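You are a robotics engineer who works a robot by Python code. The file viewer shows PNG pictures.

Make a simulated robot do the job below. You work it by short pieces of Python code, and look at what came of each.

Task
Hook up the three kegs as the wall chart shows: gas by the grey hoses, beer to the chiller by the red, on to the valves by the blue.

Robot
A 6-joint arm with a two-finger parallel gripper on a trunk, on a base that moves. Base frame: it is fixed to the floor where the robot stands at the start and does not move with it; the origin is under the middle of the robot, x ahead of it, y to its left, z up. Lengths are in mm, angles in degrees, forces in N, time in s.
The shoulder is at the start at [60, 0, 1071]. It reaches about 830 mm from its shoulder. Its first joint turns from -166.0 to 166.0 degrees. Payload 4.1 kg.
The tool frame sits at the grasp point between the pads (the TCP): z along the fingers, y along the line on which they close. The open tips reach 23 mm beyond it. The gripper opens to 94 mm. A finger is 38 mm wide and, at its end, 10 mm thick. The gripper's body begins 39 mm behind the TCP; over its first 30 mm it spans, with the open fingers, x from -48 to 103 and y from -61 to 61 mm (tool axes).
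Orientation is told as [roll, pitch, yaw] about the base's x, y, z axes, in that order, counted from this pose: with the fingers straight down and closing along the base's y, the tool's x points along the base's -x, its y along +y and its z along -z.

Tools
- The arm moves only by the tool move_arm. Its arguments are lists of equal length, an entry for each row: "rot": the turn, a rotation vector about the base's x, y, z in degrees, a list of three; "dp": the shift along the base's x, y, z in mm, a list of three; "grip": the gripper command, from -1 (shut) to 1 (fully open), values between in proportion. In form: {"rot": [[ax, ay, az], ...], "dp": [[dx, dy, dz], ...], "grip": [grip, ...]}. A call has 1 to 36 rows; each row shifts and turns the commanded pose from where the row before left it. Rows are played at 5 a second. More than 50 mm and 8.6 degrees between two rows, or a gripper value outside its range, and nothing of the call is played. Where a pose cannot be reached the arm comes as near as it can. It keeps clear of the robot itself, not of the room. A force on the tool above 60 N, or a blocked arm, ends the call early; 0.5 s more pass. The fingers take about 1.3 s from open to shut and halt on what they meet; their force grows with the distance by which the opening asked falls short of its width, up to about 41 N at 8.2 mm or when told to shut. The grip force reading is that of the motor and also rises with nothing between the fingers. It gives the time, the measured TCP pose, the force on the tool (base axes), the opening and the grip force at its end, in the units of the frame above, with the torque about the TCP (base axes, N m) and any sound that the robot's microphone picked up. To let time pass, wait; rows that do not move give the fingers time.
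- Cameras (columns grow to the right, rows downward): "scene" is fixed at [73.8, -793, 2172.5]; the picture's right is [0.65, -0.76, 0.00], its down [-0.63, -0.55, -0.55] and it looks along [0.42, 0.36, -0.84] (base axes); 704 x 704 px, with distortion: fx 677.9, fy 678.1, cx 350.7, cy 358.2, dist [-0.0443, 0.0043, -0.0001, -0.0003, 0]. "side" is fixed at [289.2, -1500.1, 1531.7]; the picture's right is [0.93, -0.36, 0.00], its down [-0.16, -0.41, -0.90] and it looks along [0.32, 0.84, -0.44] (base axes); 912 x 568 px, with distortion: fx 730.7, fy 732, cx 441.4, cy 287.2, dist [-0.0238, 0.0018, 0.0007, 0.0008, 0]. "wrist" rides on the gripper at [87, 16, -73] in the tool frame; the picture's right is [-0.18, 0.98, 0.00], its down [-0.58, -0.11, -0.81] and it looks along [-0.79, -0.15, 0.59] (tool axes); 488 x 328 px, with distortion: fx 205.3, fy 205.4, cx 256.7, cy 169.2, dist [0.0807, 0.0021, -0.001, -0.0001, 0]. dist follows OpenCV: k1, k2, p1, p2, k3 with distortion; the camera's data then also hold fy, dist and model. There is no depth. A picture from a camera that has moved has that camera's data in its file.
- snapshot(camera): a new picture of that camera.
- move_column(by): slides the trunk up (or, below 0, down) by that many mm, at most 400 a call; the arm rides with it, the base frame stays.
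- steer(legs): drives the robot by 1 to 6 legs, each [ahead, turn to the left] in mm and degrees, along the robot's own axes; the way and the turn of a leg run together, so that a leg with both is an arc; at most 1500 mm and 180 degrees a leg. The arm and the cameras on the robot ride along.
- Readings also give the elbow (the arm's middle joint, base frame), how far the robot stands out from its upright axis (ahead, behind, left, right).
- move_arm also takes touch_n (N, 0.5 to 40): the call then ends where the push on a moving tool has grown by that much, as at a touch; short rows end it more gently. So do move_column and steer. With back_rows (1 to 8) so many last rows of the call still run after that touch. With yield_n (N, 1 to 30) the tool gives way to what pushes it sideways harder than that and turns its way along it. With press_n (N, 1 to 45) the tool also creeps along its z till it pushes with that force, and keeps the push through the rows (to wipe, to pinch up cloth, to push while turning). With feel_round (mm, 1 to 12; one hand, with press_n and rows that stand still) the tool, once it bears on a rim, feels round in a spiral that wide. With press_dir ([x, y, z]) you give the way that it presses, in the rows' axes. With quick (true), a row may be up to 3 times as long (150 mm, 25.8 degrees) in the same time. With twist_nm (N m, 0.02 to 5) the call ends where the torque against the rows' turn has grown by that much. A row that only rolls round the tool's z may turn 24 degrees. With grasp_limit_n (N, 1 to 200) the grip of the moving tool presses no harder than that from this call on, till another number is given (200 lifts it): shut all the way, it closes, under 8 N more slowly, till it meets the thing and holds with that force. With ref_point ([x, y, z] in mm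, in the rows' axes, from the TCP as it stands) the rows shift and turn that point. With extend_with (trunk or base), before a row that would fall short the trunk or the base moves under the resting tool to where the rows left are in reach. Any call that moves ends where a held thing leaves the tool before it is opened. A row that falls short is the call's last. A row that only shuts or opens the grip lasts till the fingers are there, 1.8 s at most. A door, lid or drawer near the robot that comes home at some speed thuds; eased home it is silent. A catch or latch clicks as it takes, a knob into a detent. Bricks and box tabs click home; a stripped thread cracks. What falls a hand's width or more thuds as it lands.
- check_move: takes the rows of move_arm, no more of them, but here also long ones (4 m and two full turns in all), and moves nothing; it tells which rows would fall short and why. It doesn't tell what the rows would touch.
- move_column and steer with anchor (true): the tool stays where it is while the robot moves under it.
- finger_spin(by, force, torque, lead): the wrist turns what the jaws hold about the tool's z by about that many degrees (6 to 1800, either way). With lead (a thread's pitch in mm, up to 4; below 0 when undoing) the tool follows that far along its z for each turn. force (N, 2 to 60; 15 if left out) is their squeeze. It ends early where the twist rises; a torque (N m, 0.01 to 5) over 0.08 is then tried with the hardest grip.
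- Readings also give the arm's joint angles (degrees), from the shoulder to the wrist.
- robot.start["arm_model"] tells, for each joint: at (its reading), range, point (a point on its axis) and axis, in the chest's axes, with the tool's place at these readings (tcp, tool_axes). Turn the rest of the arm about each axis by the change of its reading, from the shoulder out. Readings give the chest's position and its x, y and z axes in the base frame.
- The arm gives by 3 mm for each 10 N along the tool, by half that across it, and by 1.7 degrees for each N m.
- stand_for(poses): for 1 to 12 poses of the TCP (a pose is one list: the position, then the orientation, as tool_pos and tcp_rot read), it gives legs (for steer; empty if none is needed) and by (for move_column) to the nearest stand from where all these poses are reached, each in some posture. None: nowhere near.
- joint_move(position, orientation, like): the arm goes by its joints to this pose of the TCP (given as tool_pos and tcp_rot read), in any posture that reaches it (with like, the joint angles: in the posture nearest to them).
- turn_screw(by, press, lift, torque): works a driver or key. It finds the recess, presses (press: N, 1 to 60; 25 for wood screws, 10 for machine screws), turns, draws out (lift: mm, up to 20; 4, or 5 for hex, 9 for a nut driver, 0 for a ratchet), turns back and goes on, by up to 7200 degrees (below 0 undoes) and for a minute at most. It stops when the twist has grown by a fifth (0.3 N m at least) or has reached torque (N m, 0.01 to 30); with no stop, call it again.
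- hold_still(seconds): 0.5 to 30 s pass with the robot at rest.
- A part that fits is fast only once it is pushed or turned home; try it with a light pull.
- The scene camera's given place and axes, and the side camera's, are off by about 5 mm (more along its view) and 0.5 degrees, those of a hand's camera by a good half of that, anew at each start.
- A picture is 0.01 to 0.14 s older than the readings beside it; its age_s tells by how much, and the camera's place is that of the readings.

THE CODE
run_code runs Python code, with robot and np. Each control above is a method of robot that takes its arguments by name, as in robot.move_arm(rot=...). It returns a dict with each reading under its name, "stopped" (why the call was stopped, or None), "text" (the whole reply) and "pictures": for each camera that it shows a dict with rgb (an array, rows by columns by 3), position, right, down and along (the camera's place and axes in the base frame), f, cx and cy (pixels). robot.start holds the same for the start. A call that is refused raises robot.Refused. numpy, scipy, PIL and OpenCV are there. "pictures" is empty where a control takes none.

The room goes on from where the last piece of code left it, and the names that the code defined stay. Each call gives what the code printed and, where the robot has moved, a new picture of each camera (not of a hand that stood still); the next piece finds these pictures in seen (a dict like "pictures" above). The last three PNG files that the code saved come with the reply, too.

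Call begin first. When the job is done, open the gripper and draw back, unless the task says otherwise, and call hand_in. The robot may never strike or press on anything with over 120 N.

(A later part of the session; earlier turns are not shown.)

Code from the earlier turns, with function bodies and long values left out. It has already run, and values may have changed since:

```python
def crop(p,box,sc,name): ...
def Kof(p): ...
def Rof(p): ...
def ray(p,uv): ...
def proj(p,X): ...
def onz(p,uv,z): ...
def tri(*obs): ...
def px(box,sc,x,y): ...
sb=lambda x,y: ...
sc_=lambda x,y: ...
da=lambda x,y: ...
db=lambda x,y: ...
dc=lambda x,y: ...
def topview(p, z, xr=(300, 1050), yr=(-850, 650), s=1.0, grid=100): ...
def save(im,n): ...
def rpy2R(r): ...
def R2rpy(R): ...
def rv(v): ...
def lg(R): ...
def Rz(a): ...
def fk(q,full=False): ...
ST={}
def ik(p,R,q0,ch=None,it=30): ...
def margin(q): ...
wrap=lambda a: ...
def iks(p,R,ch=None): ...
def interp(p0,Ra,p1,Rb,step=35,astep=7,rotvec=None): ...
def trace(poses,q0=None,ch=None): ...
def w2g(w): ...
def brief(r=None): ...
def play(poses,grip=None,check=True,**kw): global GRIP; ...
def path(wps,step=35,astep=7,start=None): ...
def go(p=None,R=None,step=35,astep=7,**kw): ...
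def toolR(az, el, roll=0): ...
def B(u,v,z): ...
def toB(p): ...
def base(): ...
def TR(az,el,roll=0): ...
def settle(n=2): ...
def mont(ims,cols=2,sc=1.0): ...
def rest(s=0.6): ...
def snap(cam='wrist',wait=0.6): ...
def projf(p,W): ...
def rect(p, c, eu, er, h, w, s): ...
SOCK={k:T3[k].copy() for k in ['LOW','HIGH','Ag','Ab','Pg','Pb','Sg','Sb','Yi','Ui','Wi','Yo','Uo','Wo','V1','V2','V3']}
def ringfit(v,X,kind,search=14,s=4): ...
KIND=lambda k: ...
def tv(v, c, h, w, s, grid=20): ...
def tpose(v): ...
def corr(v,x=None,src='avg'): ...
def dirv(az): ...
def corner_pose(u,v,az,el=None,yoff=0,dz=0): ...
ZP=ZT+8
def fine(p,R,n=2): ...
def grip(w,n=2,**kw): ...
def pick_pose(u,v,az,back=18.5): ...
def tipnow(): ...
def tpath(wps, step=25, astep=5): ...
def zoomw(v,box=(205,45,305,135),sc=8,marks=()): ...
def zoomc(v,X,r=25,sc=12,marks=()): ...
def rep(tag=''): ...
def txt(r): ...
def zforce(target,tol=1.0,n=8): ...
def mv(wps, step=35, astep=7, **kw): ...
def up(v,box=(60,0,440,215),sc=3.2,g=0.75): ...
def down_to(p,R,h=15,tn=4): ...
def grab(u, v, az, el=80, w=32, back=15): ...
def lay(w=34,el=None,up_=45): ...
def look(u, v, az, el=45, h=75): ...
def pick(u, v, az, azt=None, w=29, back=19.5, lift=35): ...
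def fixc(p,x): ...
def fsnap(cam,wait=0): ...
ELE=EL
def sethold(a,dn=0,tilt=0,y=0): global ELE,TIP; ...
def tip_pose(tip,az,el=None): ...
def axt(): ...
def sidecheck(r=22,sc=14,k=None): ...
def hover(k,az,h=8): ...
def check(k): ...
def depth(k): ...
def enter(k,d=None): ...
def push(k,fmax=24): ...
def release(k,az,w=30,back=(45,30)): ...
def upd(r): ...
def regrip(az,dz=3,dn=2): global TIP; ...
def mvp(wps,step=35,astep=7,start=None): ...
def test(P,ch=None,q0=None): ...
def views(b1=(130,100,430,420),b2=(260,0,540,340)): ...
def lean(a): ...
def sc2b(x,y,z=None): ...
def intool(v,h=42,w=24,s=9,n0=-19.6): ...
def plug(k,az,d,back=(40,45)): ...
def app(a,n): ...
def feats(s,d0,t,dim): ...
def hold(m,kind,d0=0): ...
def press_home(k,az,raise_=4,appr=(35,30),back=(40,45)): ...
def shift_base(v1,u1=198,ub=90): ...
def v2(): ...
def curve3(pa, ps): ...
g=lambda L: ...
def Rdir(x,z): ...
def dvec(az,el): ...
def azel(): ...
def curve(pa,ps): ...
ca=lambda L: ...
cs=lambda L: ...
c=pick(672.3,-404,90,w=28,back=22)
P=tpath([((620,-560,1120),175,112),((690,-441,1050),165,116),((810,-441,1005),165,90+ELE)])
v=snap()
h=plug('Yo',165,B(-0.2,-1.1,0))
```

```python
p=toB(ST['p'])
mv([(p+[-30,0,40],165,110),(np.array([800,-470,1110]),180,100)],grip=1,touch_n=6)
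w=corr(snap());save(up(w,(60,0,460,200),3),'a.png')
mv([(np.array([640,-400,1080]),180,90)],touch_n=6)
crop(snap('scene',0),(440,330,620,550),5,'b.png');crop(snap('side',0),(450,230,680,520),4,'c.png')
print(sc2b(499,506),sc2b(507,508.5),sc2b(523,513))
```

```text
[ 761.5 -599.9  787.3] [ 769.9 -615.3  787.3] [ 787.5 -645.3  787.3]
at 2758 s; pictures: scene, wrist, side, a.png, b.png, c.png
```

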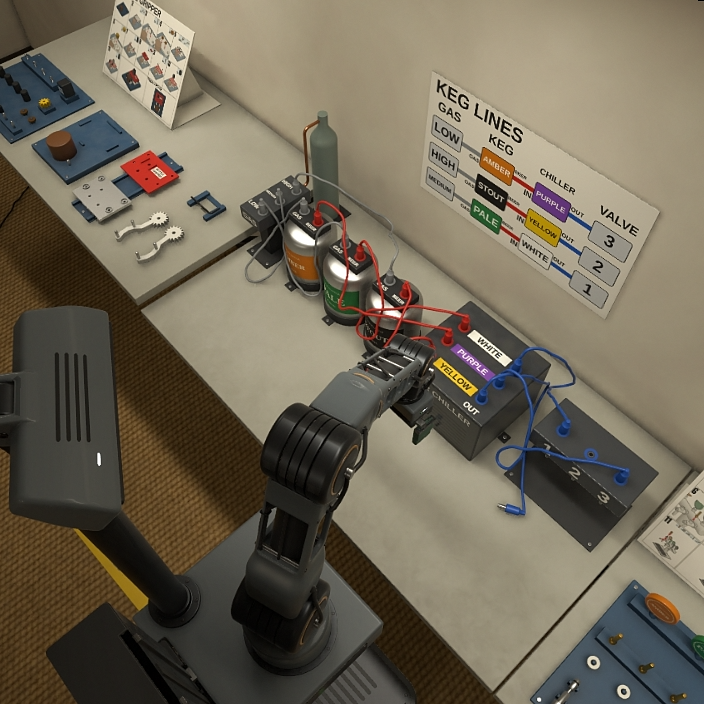

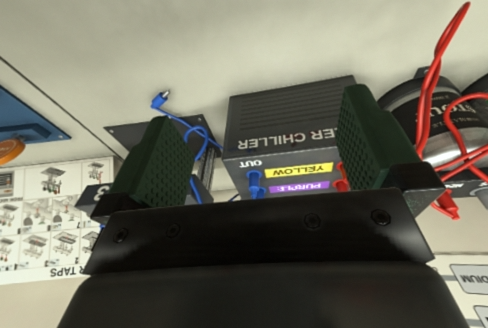

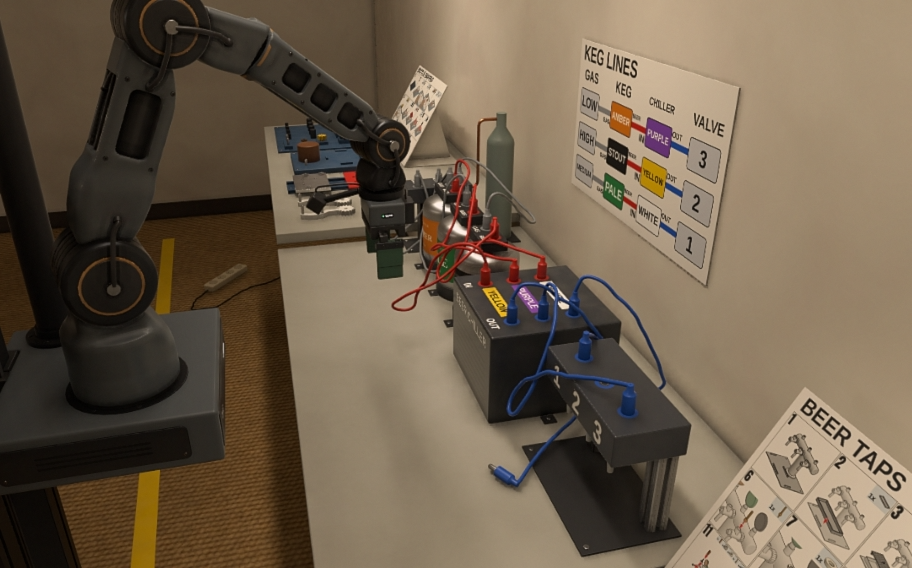

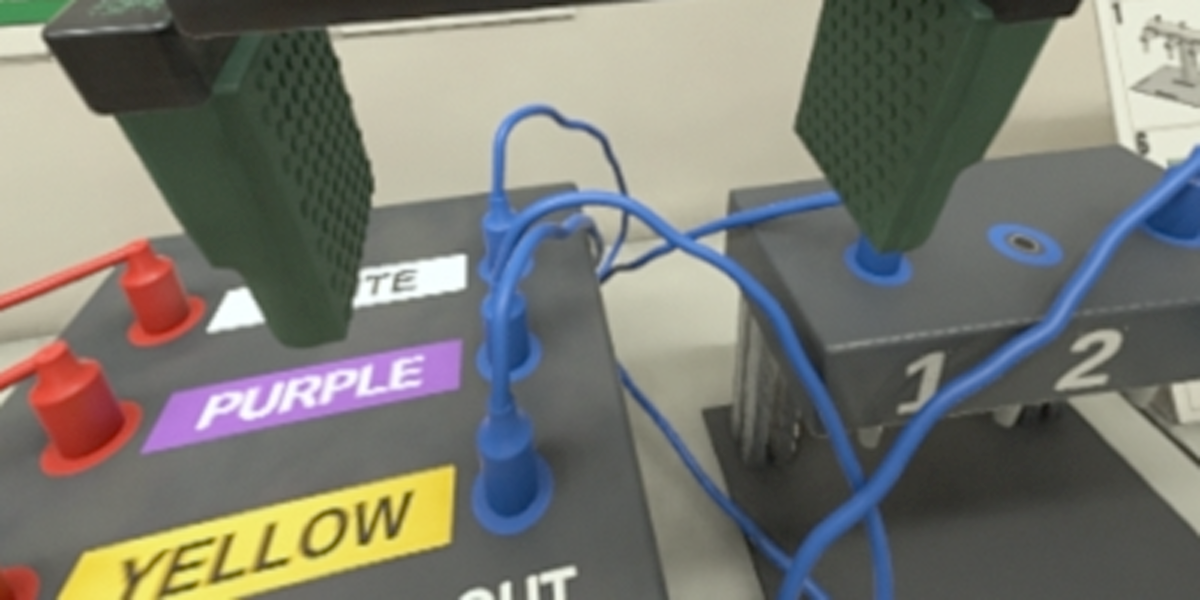

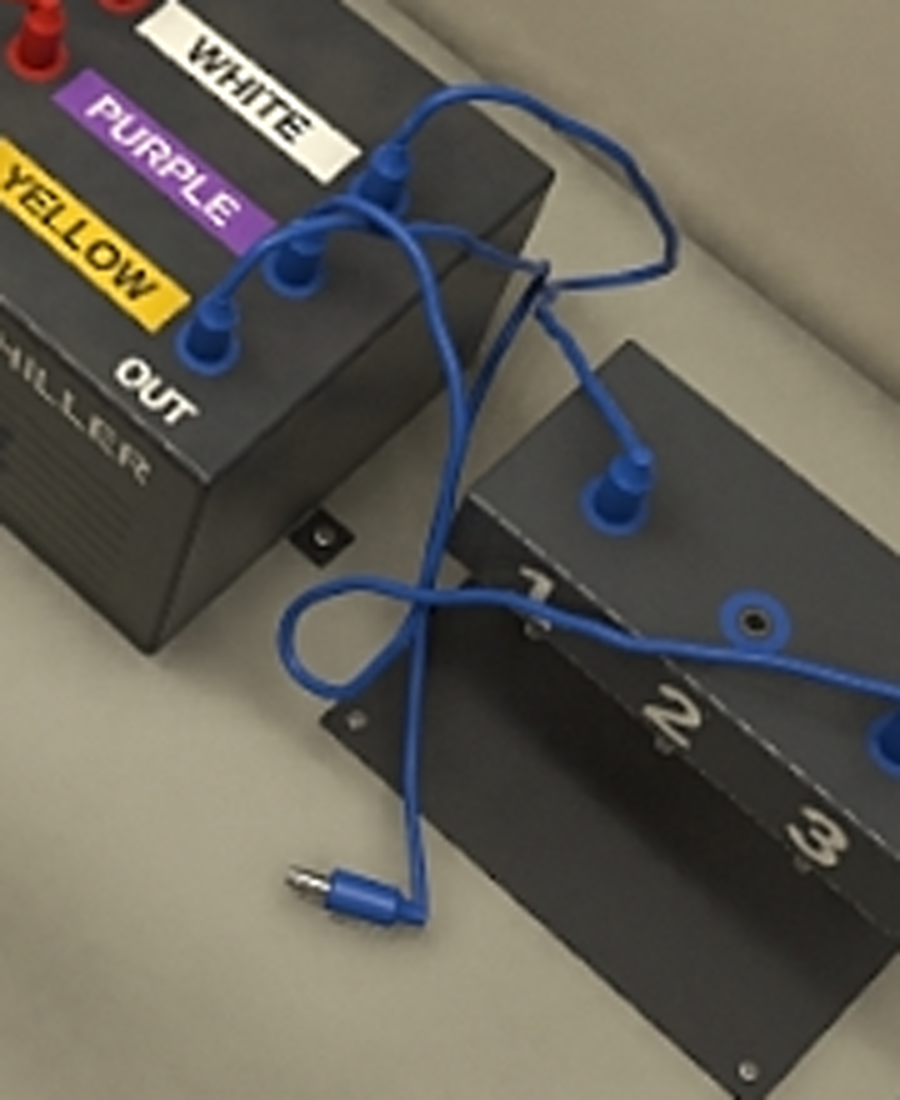

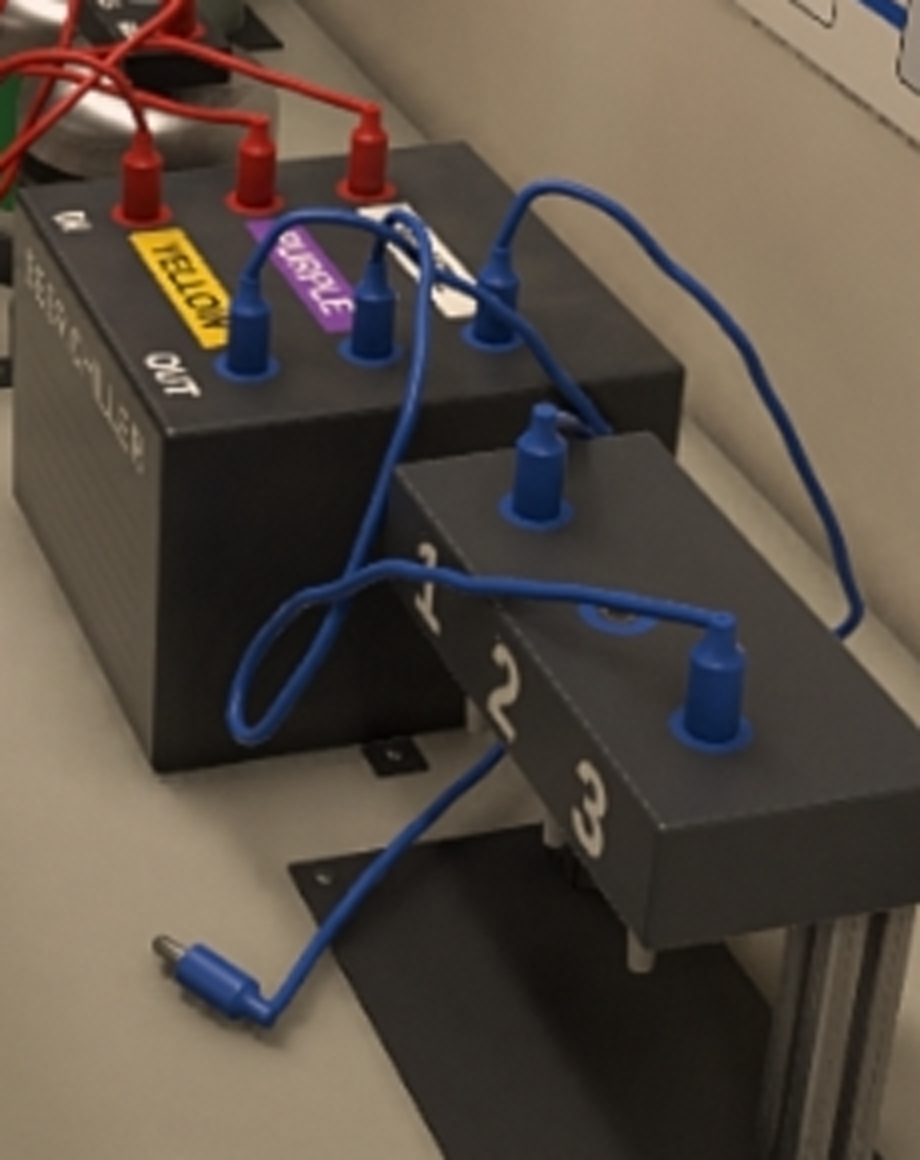

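```python
mv([(np.array([690,-600,1020]),140,88),(np.array([720,-640,900]),120,80),(np.array([755,-650,870]),120,75)],grip=w2g(50),touch_n=4)
brief();w=corr(snap());save(tv(w,(772,-622,ZP),50,50,8,10),'a.png');crop(snap('side',0),(400,230,680,540),3.4,'c.png')
```

```text
t 2774.0 p [ 669.5 -737.   868.5] rpy [0.5, 14.9, -66.8] F [-0.4  0.   1.1] w 50.1 0.0 q [17.9 61.5 76.6 12.9 53.4 34. ] stop: None
at 2775 s; pictures: scene, wrist, side, a.png, c.png
```

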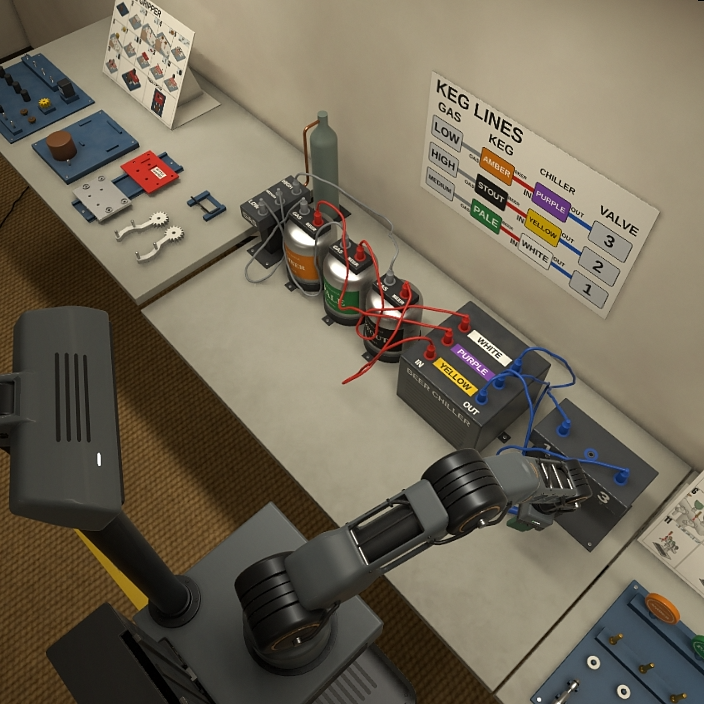

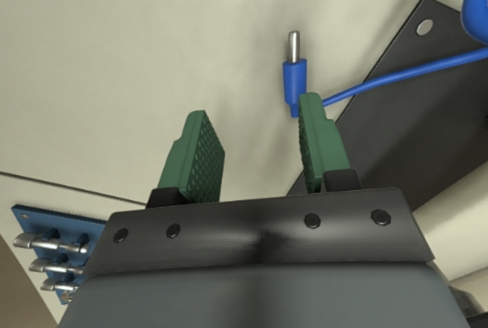

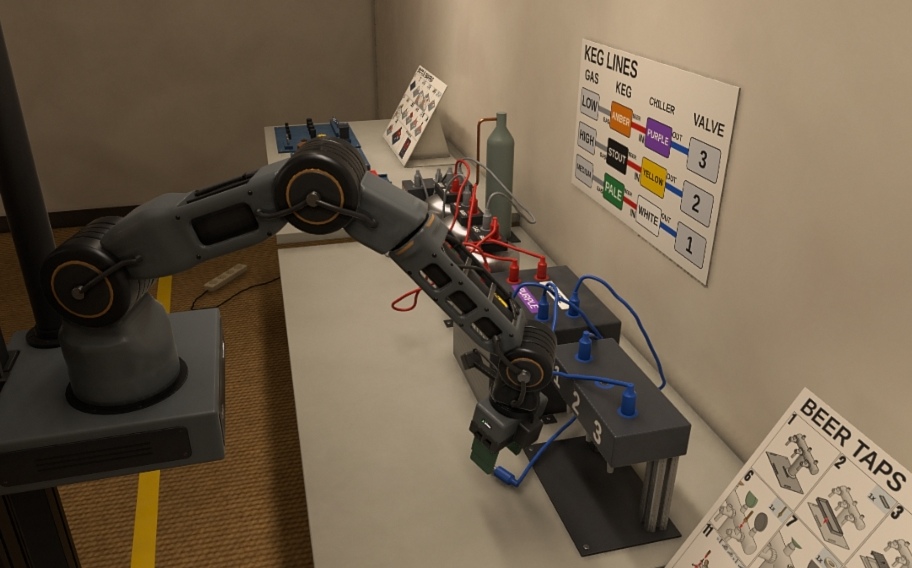

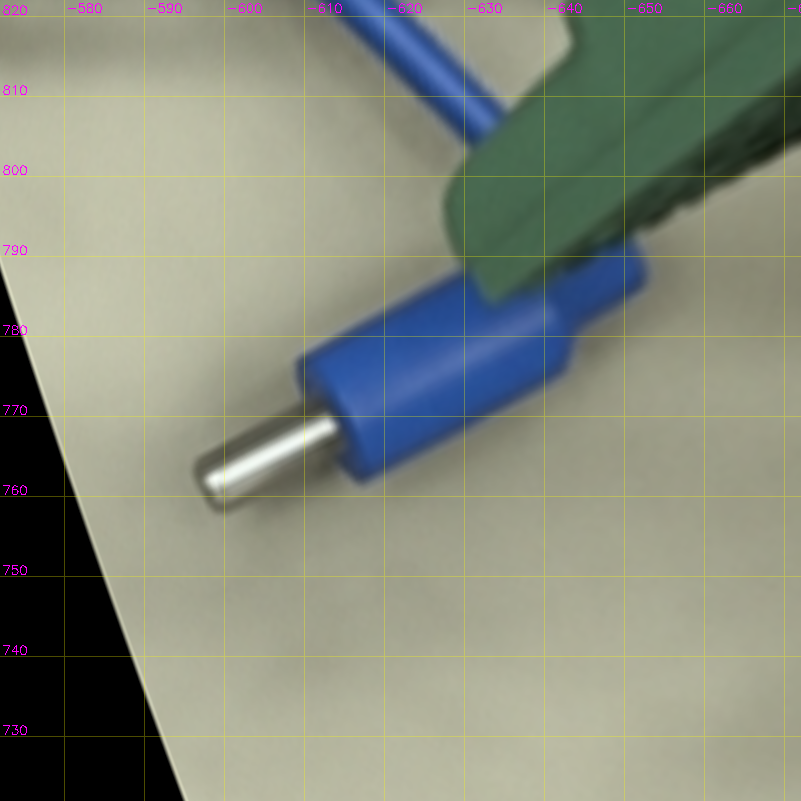

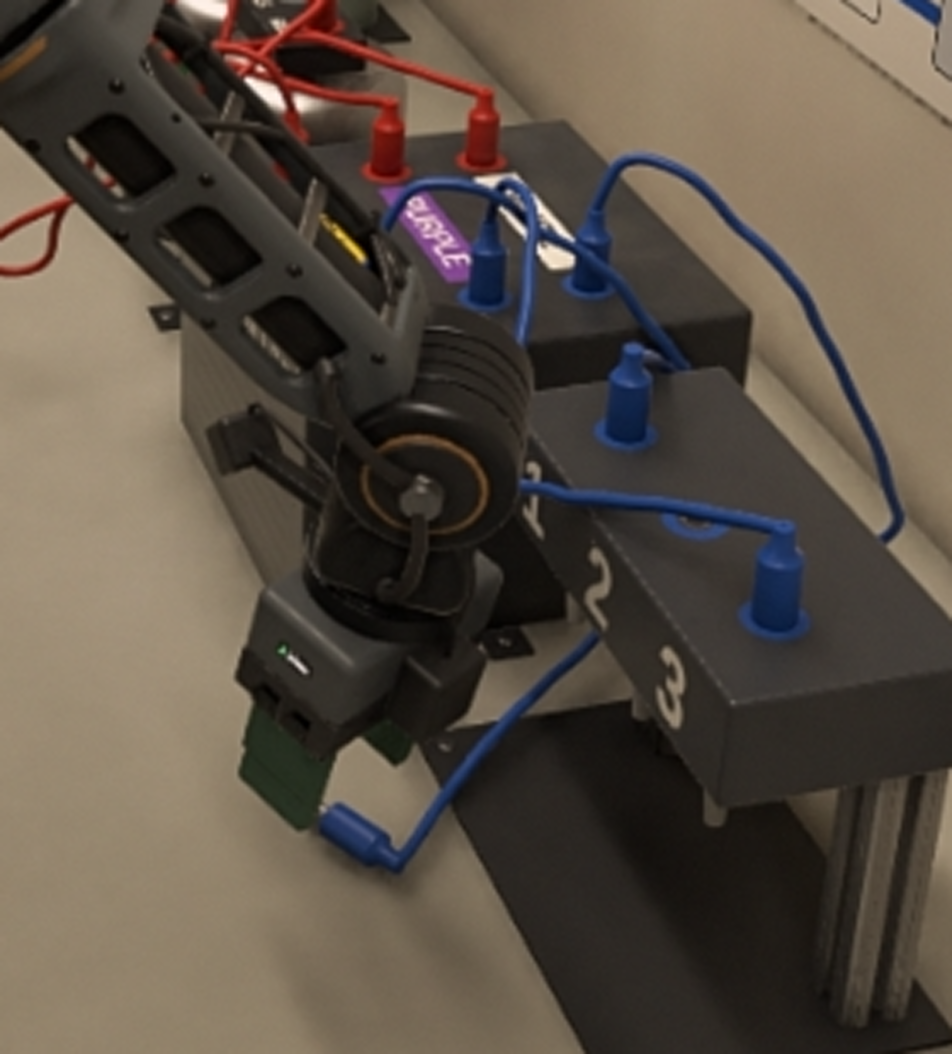

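```python
az=118;cc=np.array([769.5,-613.2])-20*np.array([np.cos(np.radians(az)),np.sin(np.radians(az))])
p,R=corner_pose(cc[0],cc[1],az,85,dz=0.7);t=toB(p);print(t)
mv([(t+[-8,-18,35],az,83),(t+[0,0,20],az,85)],step=10,grip=w2g(27),touch_n=4);brief()
down_to(p,R,h=15);grip(0,5);brief();a=snap()
go(ST['p']+[0,0,4])
p2,R2=corner_pose(655,-490,100,85,dz=4.7)
mv([(toB(ST['p'])+[-70,10,0],112,85),(toB(p2),100,85)],step=10,touch_n=4);rest(0.5);brief()
b=snap();save(mont([up(a,(150,0,370,200),3),up(b,(150,0,370,200),3)],2),'a.png')
crop(snap('scene',0),(400,330,620,560),4.4,'b.png');crop(snap('side',0),(360,230,680,540),3.2,'c.png')
```

```text
[ 770.9 -615.9  805.5]
t 2777.4 p [ 688.3 -706.3  826.3] rpy [-0.2, 4.8, -69.3] F [-0.7  0.4  0.3] w 26.8 0.0 q [11.8 65.  77.6  5.6 40.9 46.9] stop: None
t 2781.7 p [ 689.2 -707.4  805.6] rpy [0.1, 5.2, -68.7] F [-0.4  0.4 -0.4] w 16.2 40.8 q [12.  68.  75.7  6.4 39.6 45.5] stop: None
t 2792.2 p [ 588.  -550.   810.6] rpy [0.1, 4.9, -87.1] F [-0.3 -0.3  0.4] w 16.2 40.9 q [ -5.   54.3 110.3  17.4  16.3  69.2] stop: None
at 2793 s; pictures: scene, wrist, side, a.png, b.png, c.png
```

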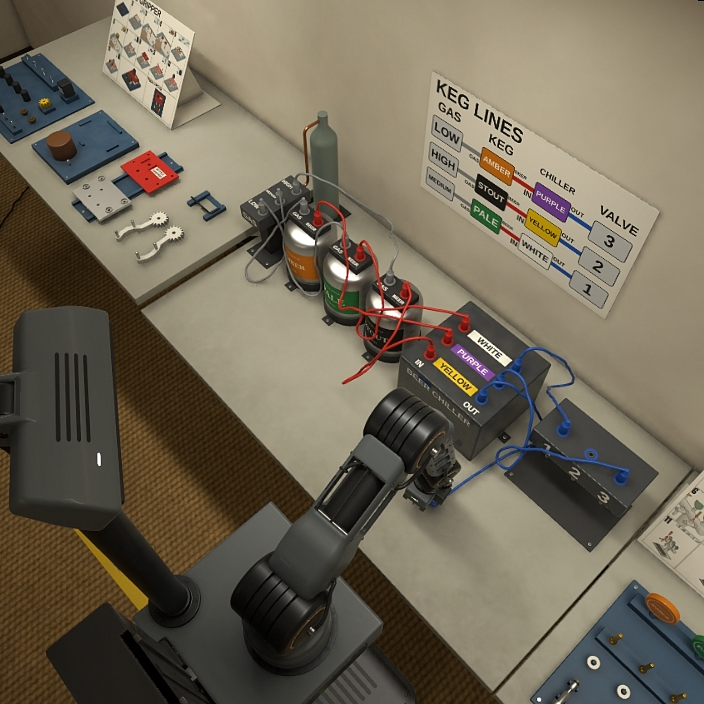

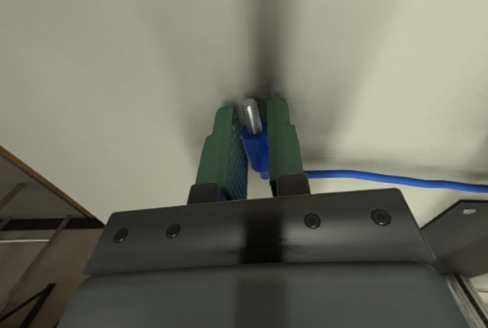

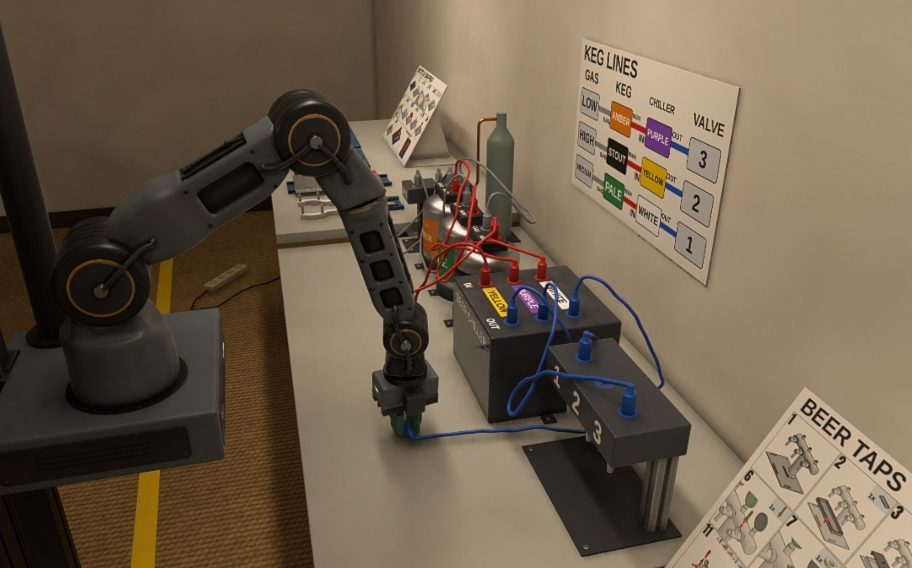

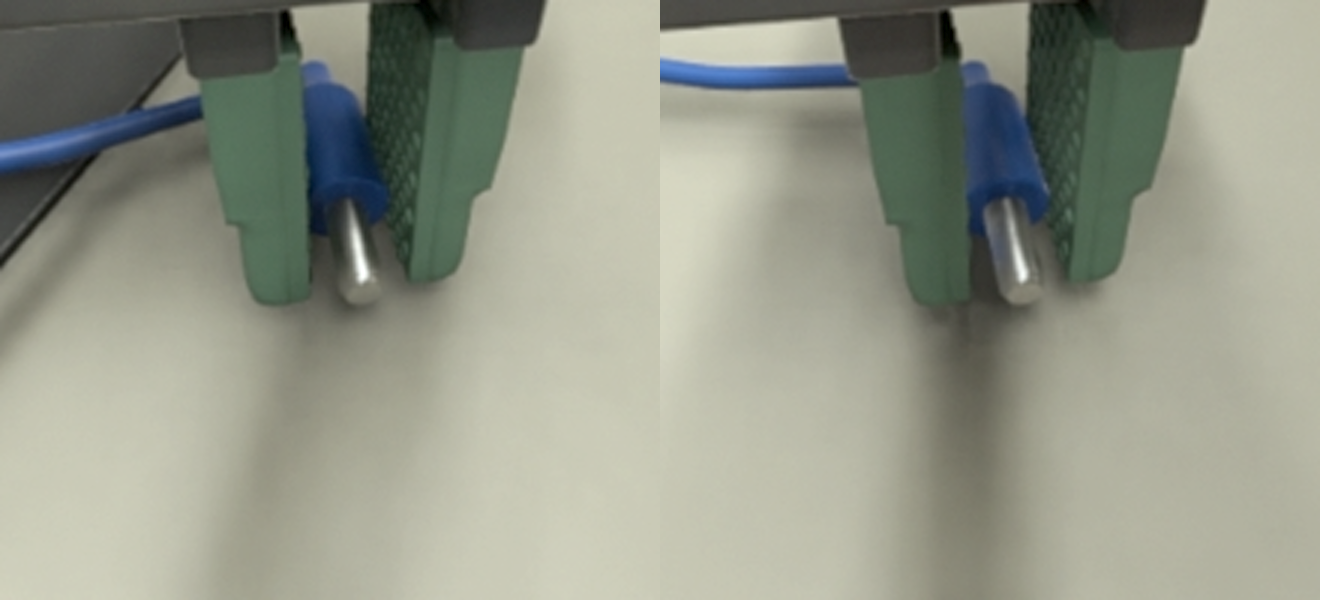

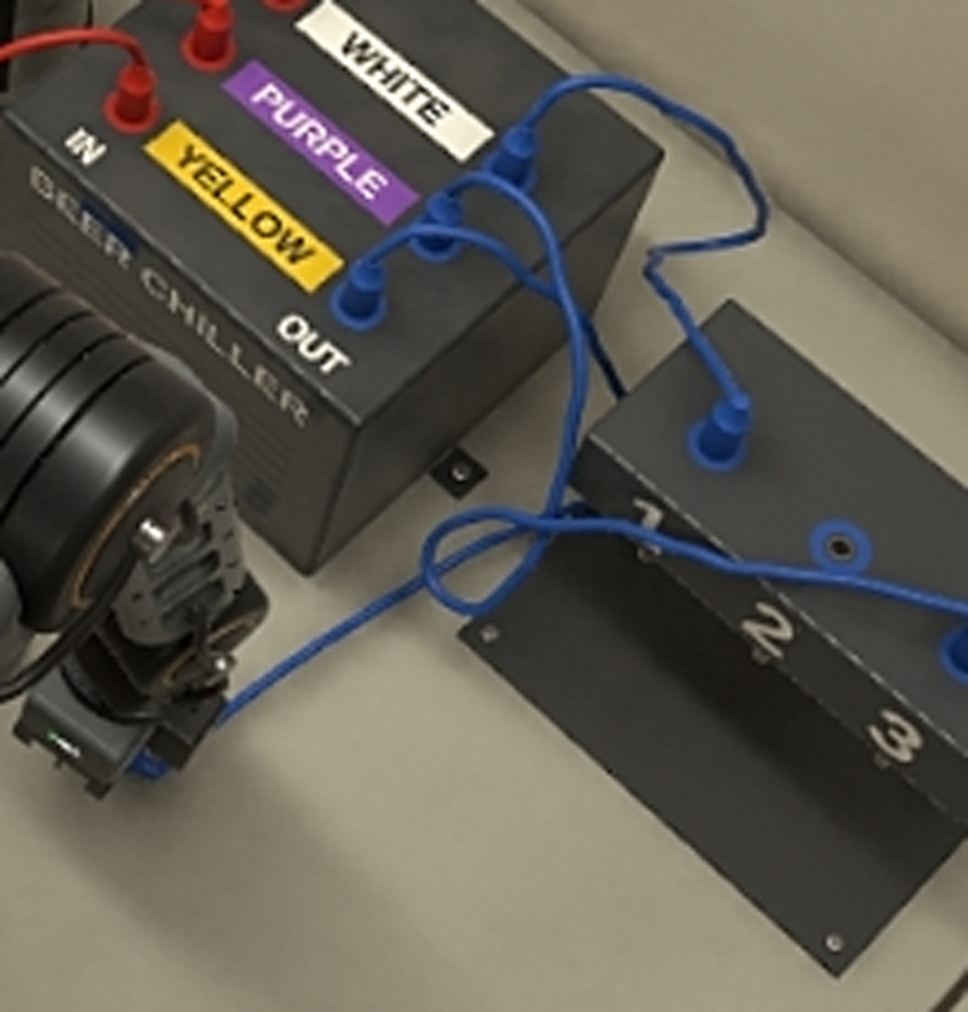

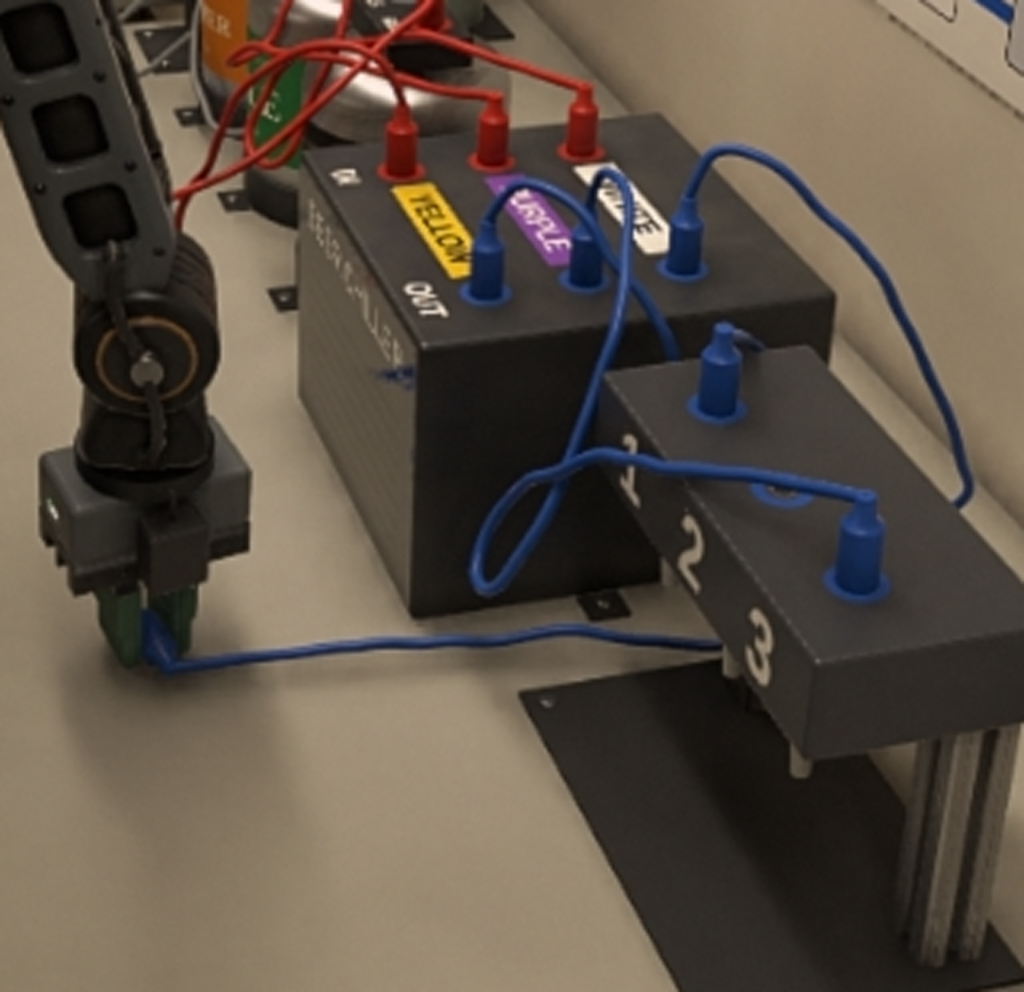

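```python
az=112
p2,R2=corner_pose(650,-490,az,85,dz=4.7);mv([(toB(p2),az,85)],step=10,touch_n=4)
p3,_=corner_pose(650,-490,az,85,dz=0.9);go(p3,R2,step=2,touch_n=4);brief()
grip(23,3);rest(0.3)
P=[corner_pose(650,-490,az,e,dz=2.5) for e in np.linspace(85,28,13)]
play(P,touch_n=4);rest(0.4);brief()
a=snap();save(intool(a),'a.png');crop(snap('side',0),(360,230,680,540),3.2,'c.png')
```

```text
t 2794.4 p [ 579.3 -551.2  806.7] rpy [-0.1, 5.3, -75.2] F [-0.7  1.4 -0.5] w 16.2 41.0 q [ -4.9  54.8 110.7  17.6  16.9  56.8] stop: None
Traceback (most recent call last):
  File "code209", line 4, in <module>
    grip(23,3);rest(0.3)
               ~~~~^^^^^
  File "code8", line 2, in rest
    def rest(s=0.6): return upd(robot.hold_still(seconds=s))
                                ~~~~~~~~~~~~~~~~^^^^^^^^^^^
Refused: 0.3 is not a number from 0.5 to 30
at 2796 s; pictures: scene, wrist, side
```

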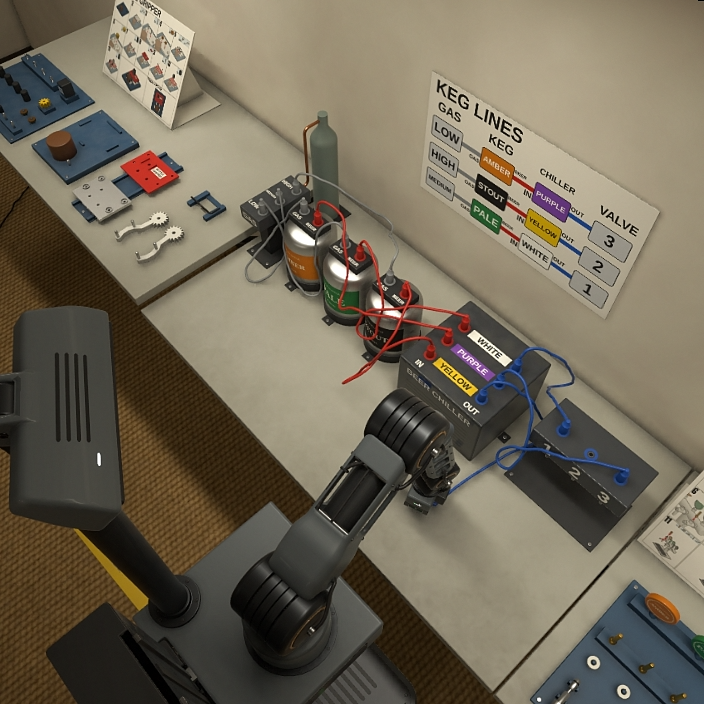

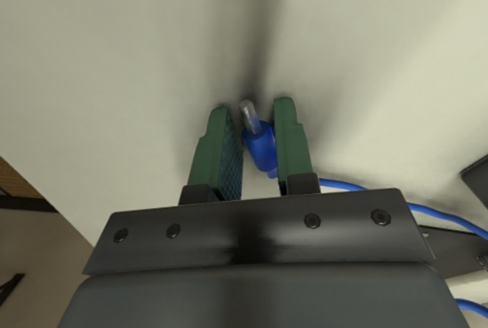

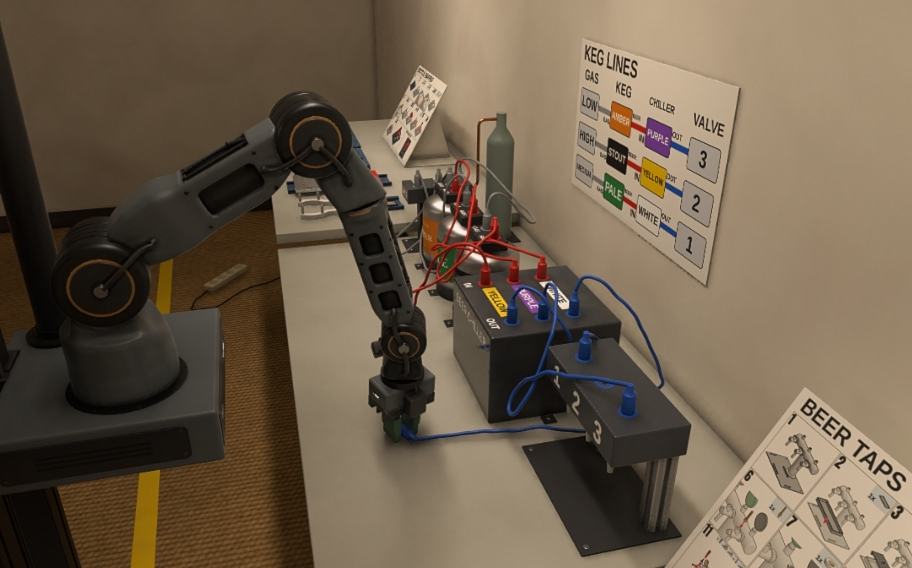

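```python
P=[corner_pose(650,-490,az,e,dz=2.5) for e in np.linspace(85,28,13)]
play(P,touch_n=4);rest(0.5);brief()
a=snap();save(intool(a),'a.png');crop(snap('side',0),(360,230,680,540),3.2,'c.png')
```

```text
t 2799.6 p [ 588.4 -576.8  807.9] rpy [-0.7, 61.7, -75.5] F [ 0.5  1.3 -0.1] w 23.8 0.0 q [15.  75.6 82.2 47.  76.1 18.6] stop: None
at 2800 s; pictures: scene, wrist, side, a.png, c.png
```

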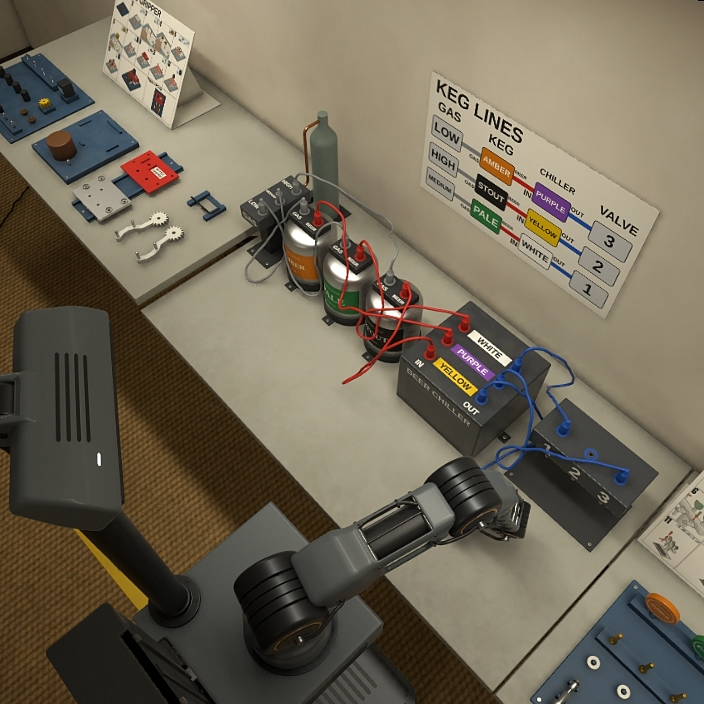

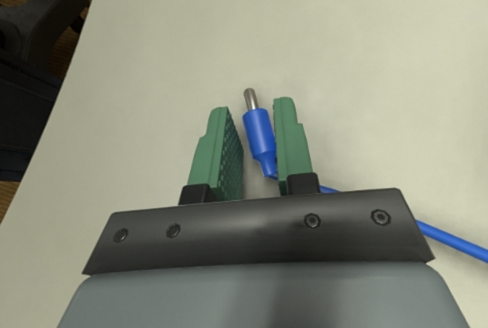

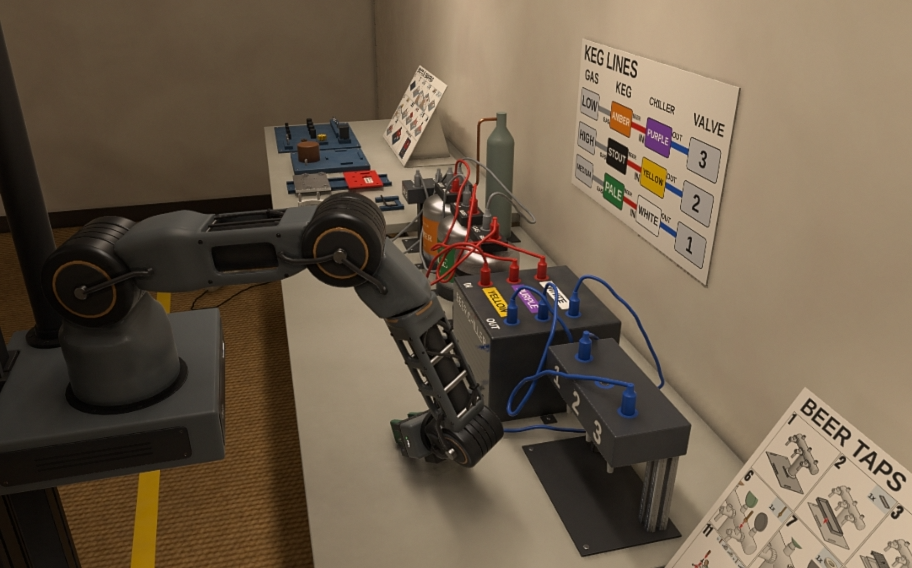

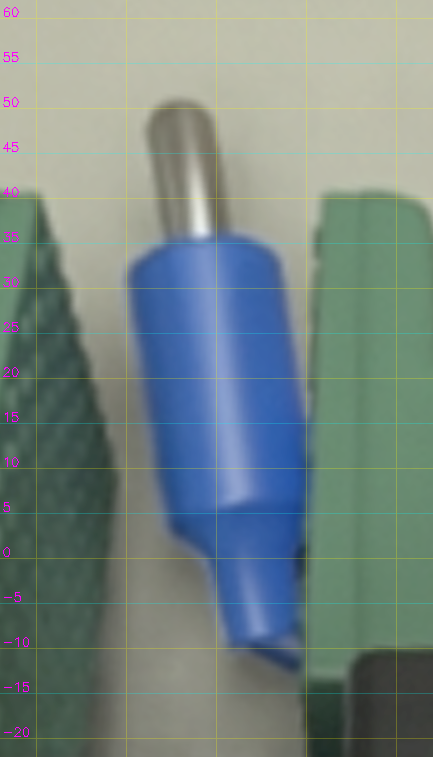

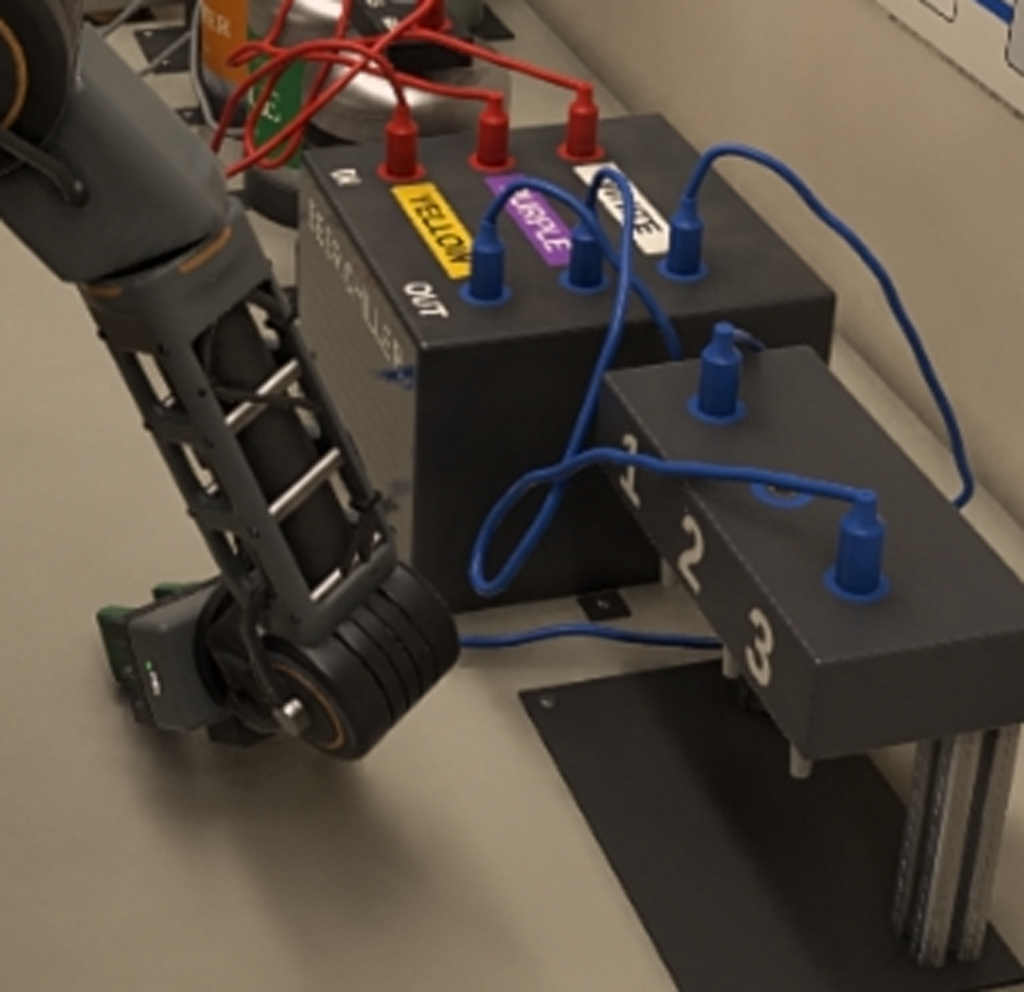

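```python
go(ST['p']-[0,0,0.6],touch_n=3.5);grip(0,6);brief()
go(ST['p']+[0,0,35],step=10);c=snap();brief();save(mont([intool(a),intool(c)],2),'a.png')
```

```text
t 2802.4 p [ 588.4 -576.7  807.8] rpy [-0.7, 61.7, -75.5] F [0.  0.1 0. ] w 16.5 40.9 q [15.  75.7 82.2 47.  76.1 18.6] stop: None
t 2804.3 p [ 588.  -576.1  843.7] rpy [-0.7, 61.7, -75.5] F [0.4 0.2 0.3] w 16.5 41.5 q [15.  69.7 87.  46.8 76.8 19.4] stop: None
at 2804 s; pictures: scene, wrist, side, a.png
```

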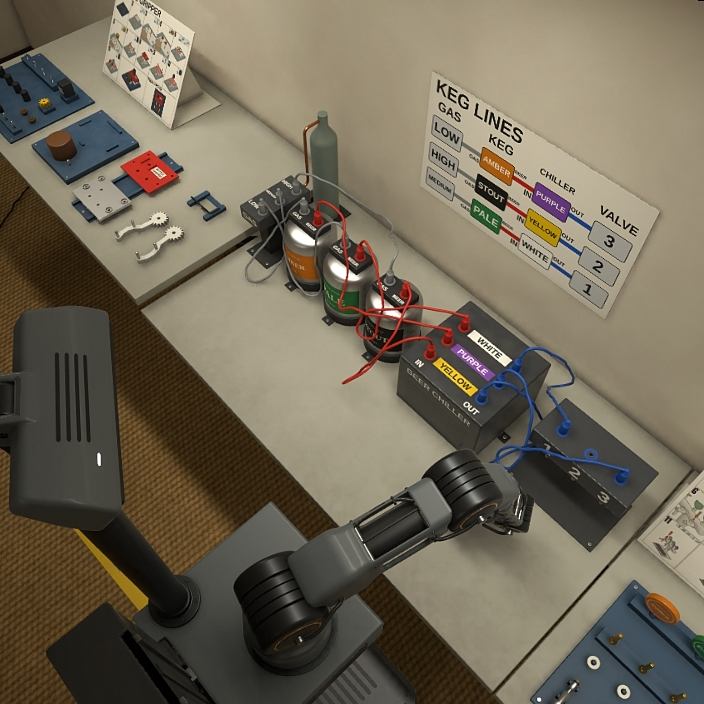

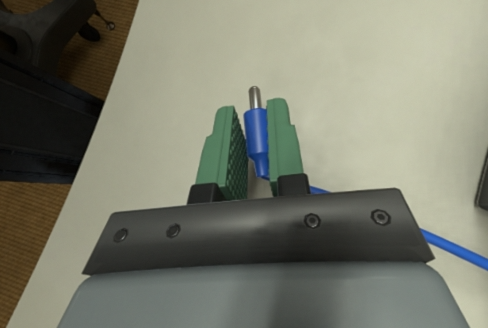

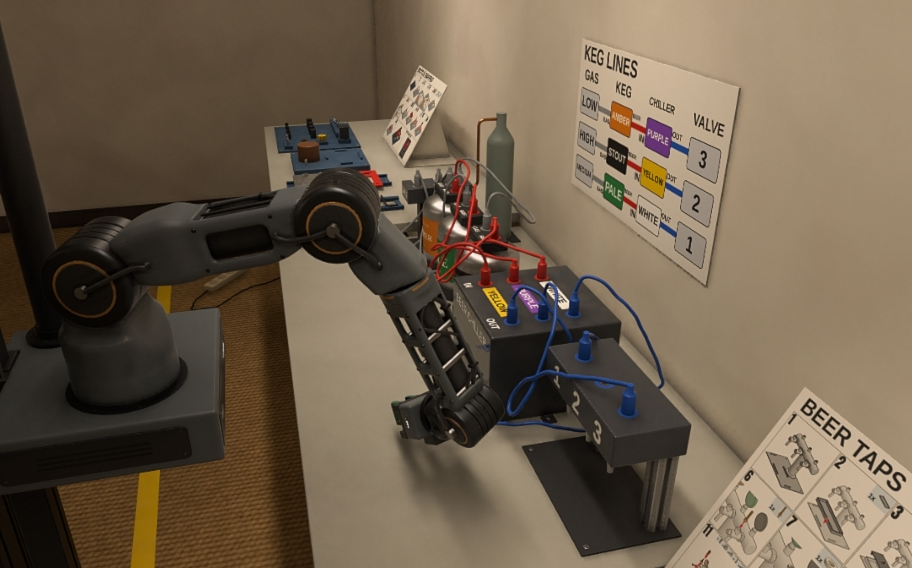

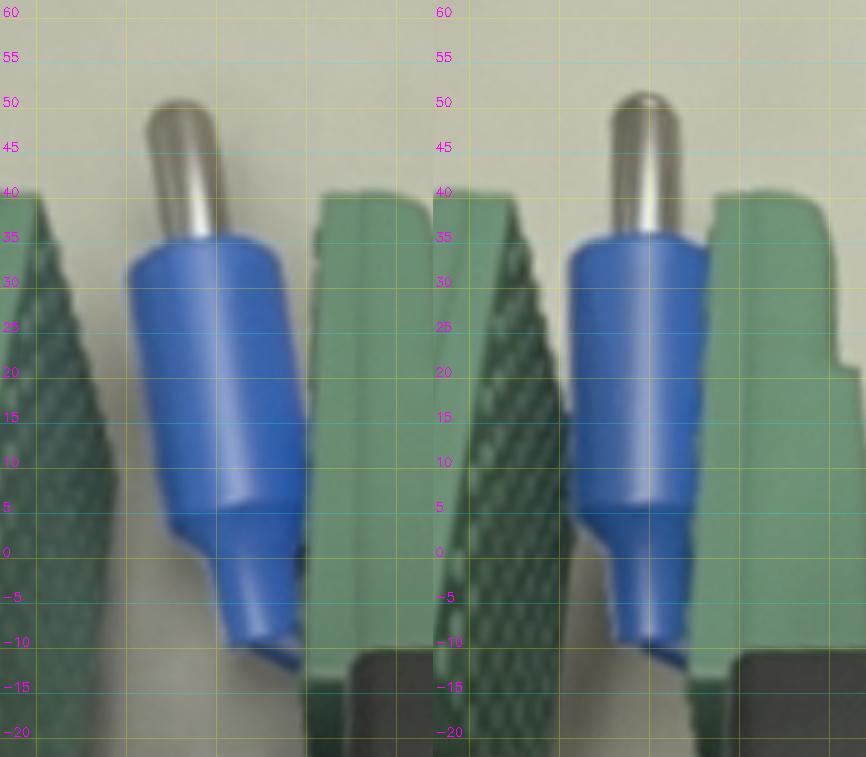

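```python
hold([51.7,36.1,5.7,-9.6],'b',d0=0);print(ELE)
P=tpath([((610,-430,880),125,40),((570,-400,980),150,70),((550,-420,1080),170,95)])
play(P,touch_n=4);rest(0.8);brief()
crop(snap('side',0),(300,180,680,540),2.8,'c.png')
```

```text
s,d0,tilt [ 4.  -0.2  0.2] tip a,dn 51.2 -0.1 res [ 0.3 -0.4  0.9 -1.  -0.4]
28.1582022563652
t 2818.7 p [ 495.1 -484.8 1135.7] rpy [0.1, -4.8, -17.1] F [ 0.1 -0.2  0.5] w 16.5 41.4 q [-20.7  -6.9 129.7  -3.1  53.   33.4] stop: None
at 2819 s; pictures: scene, wrist, side, c.png
```

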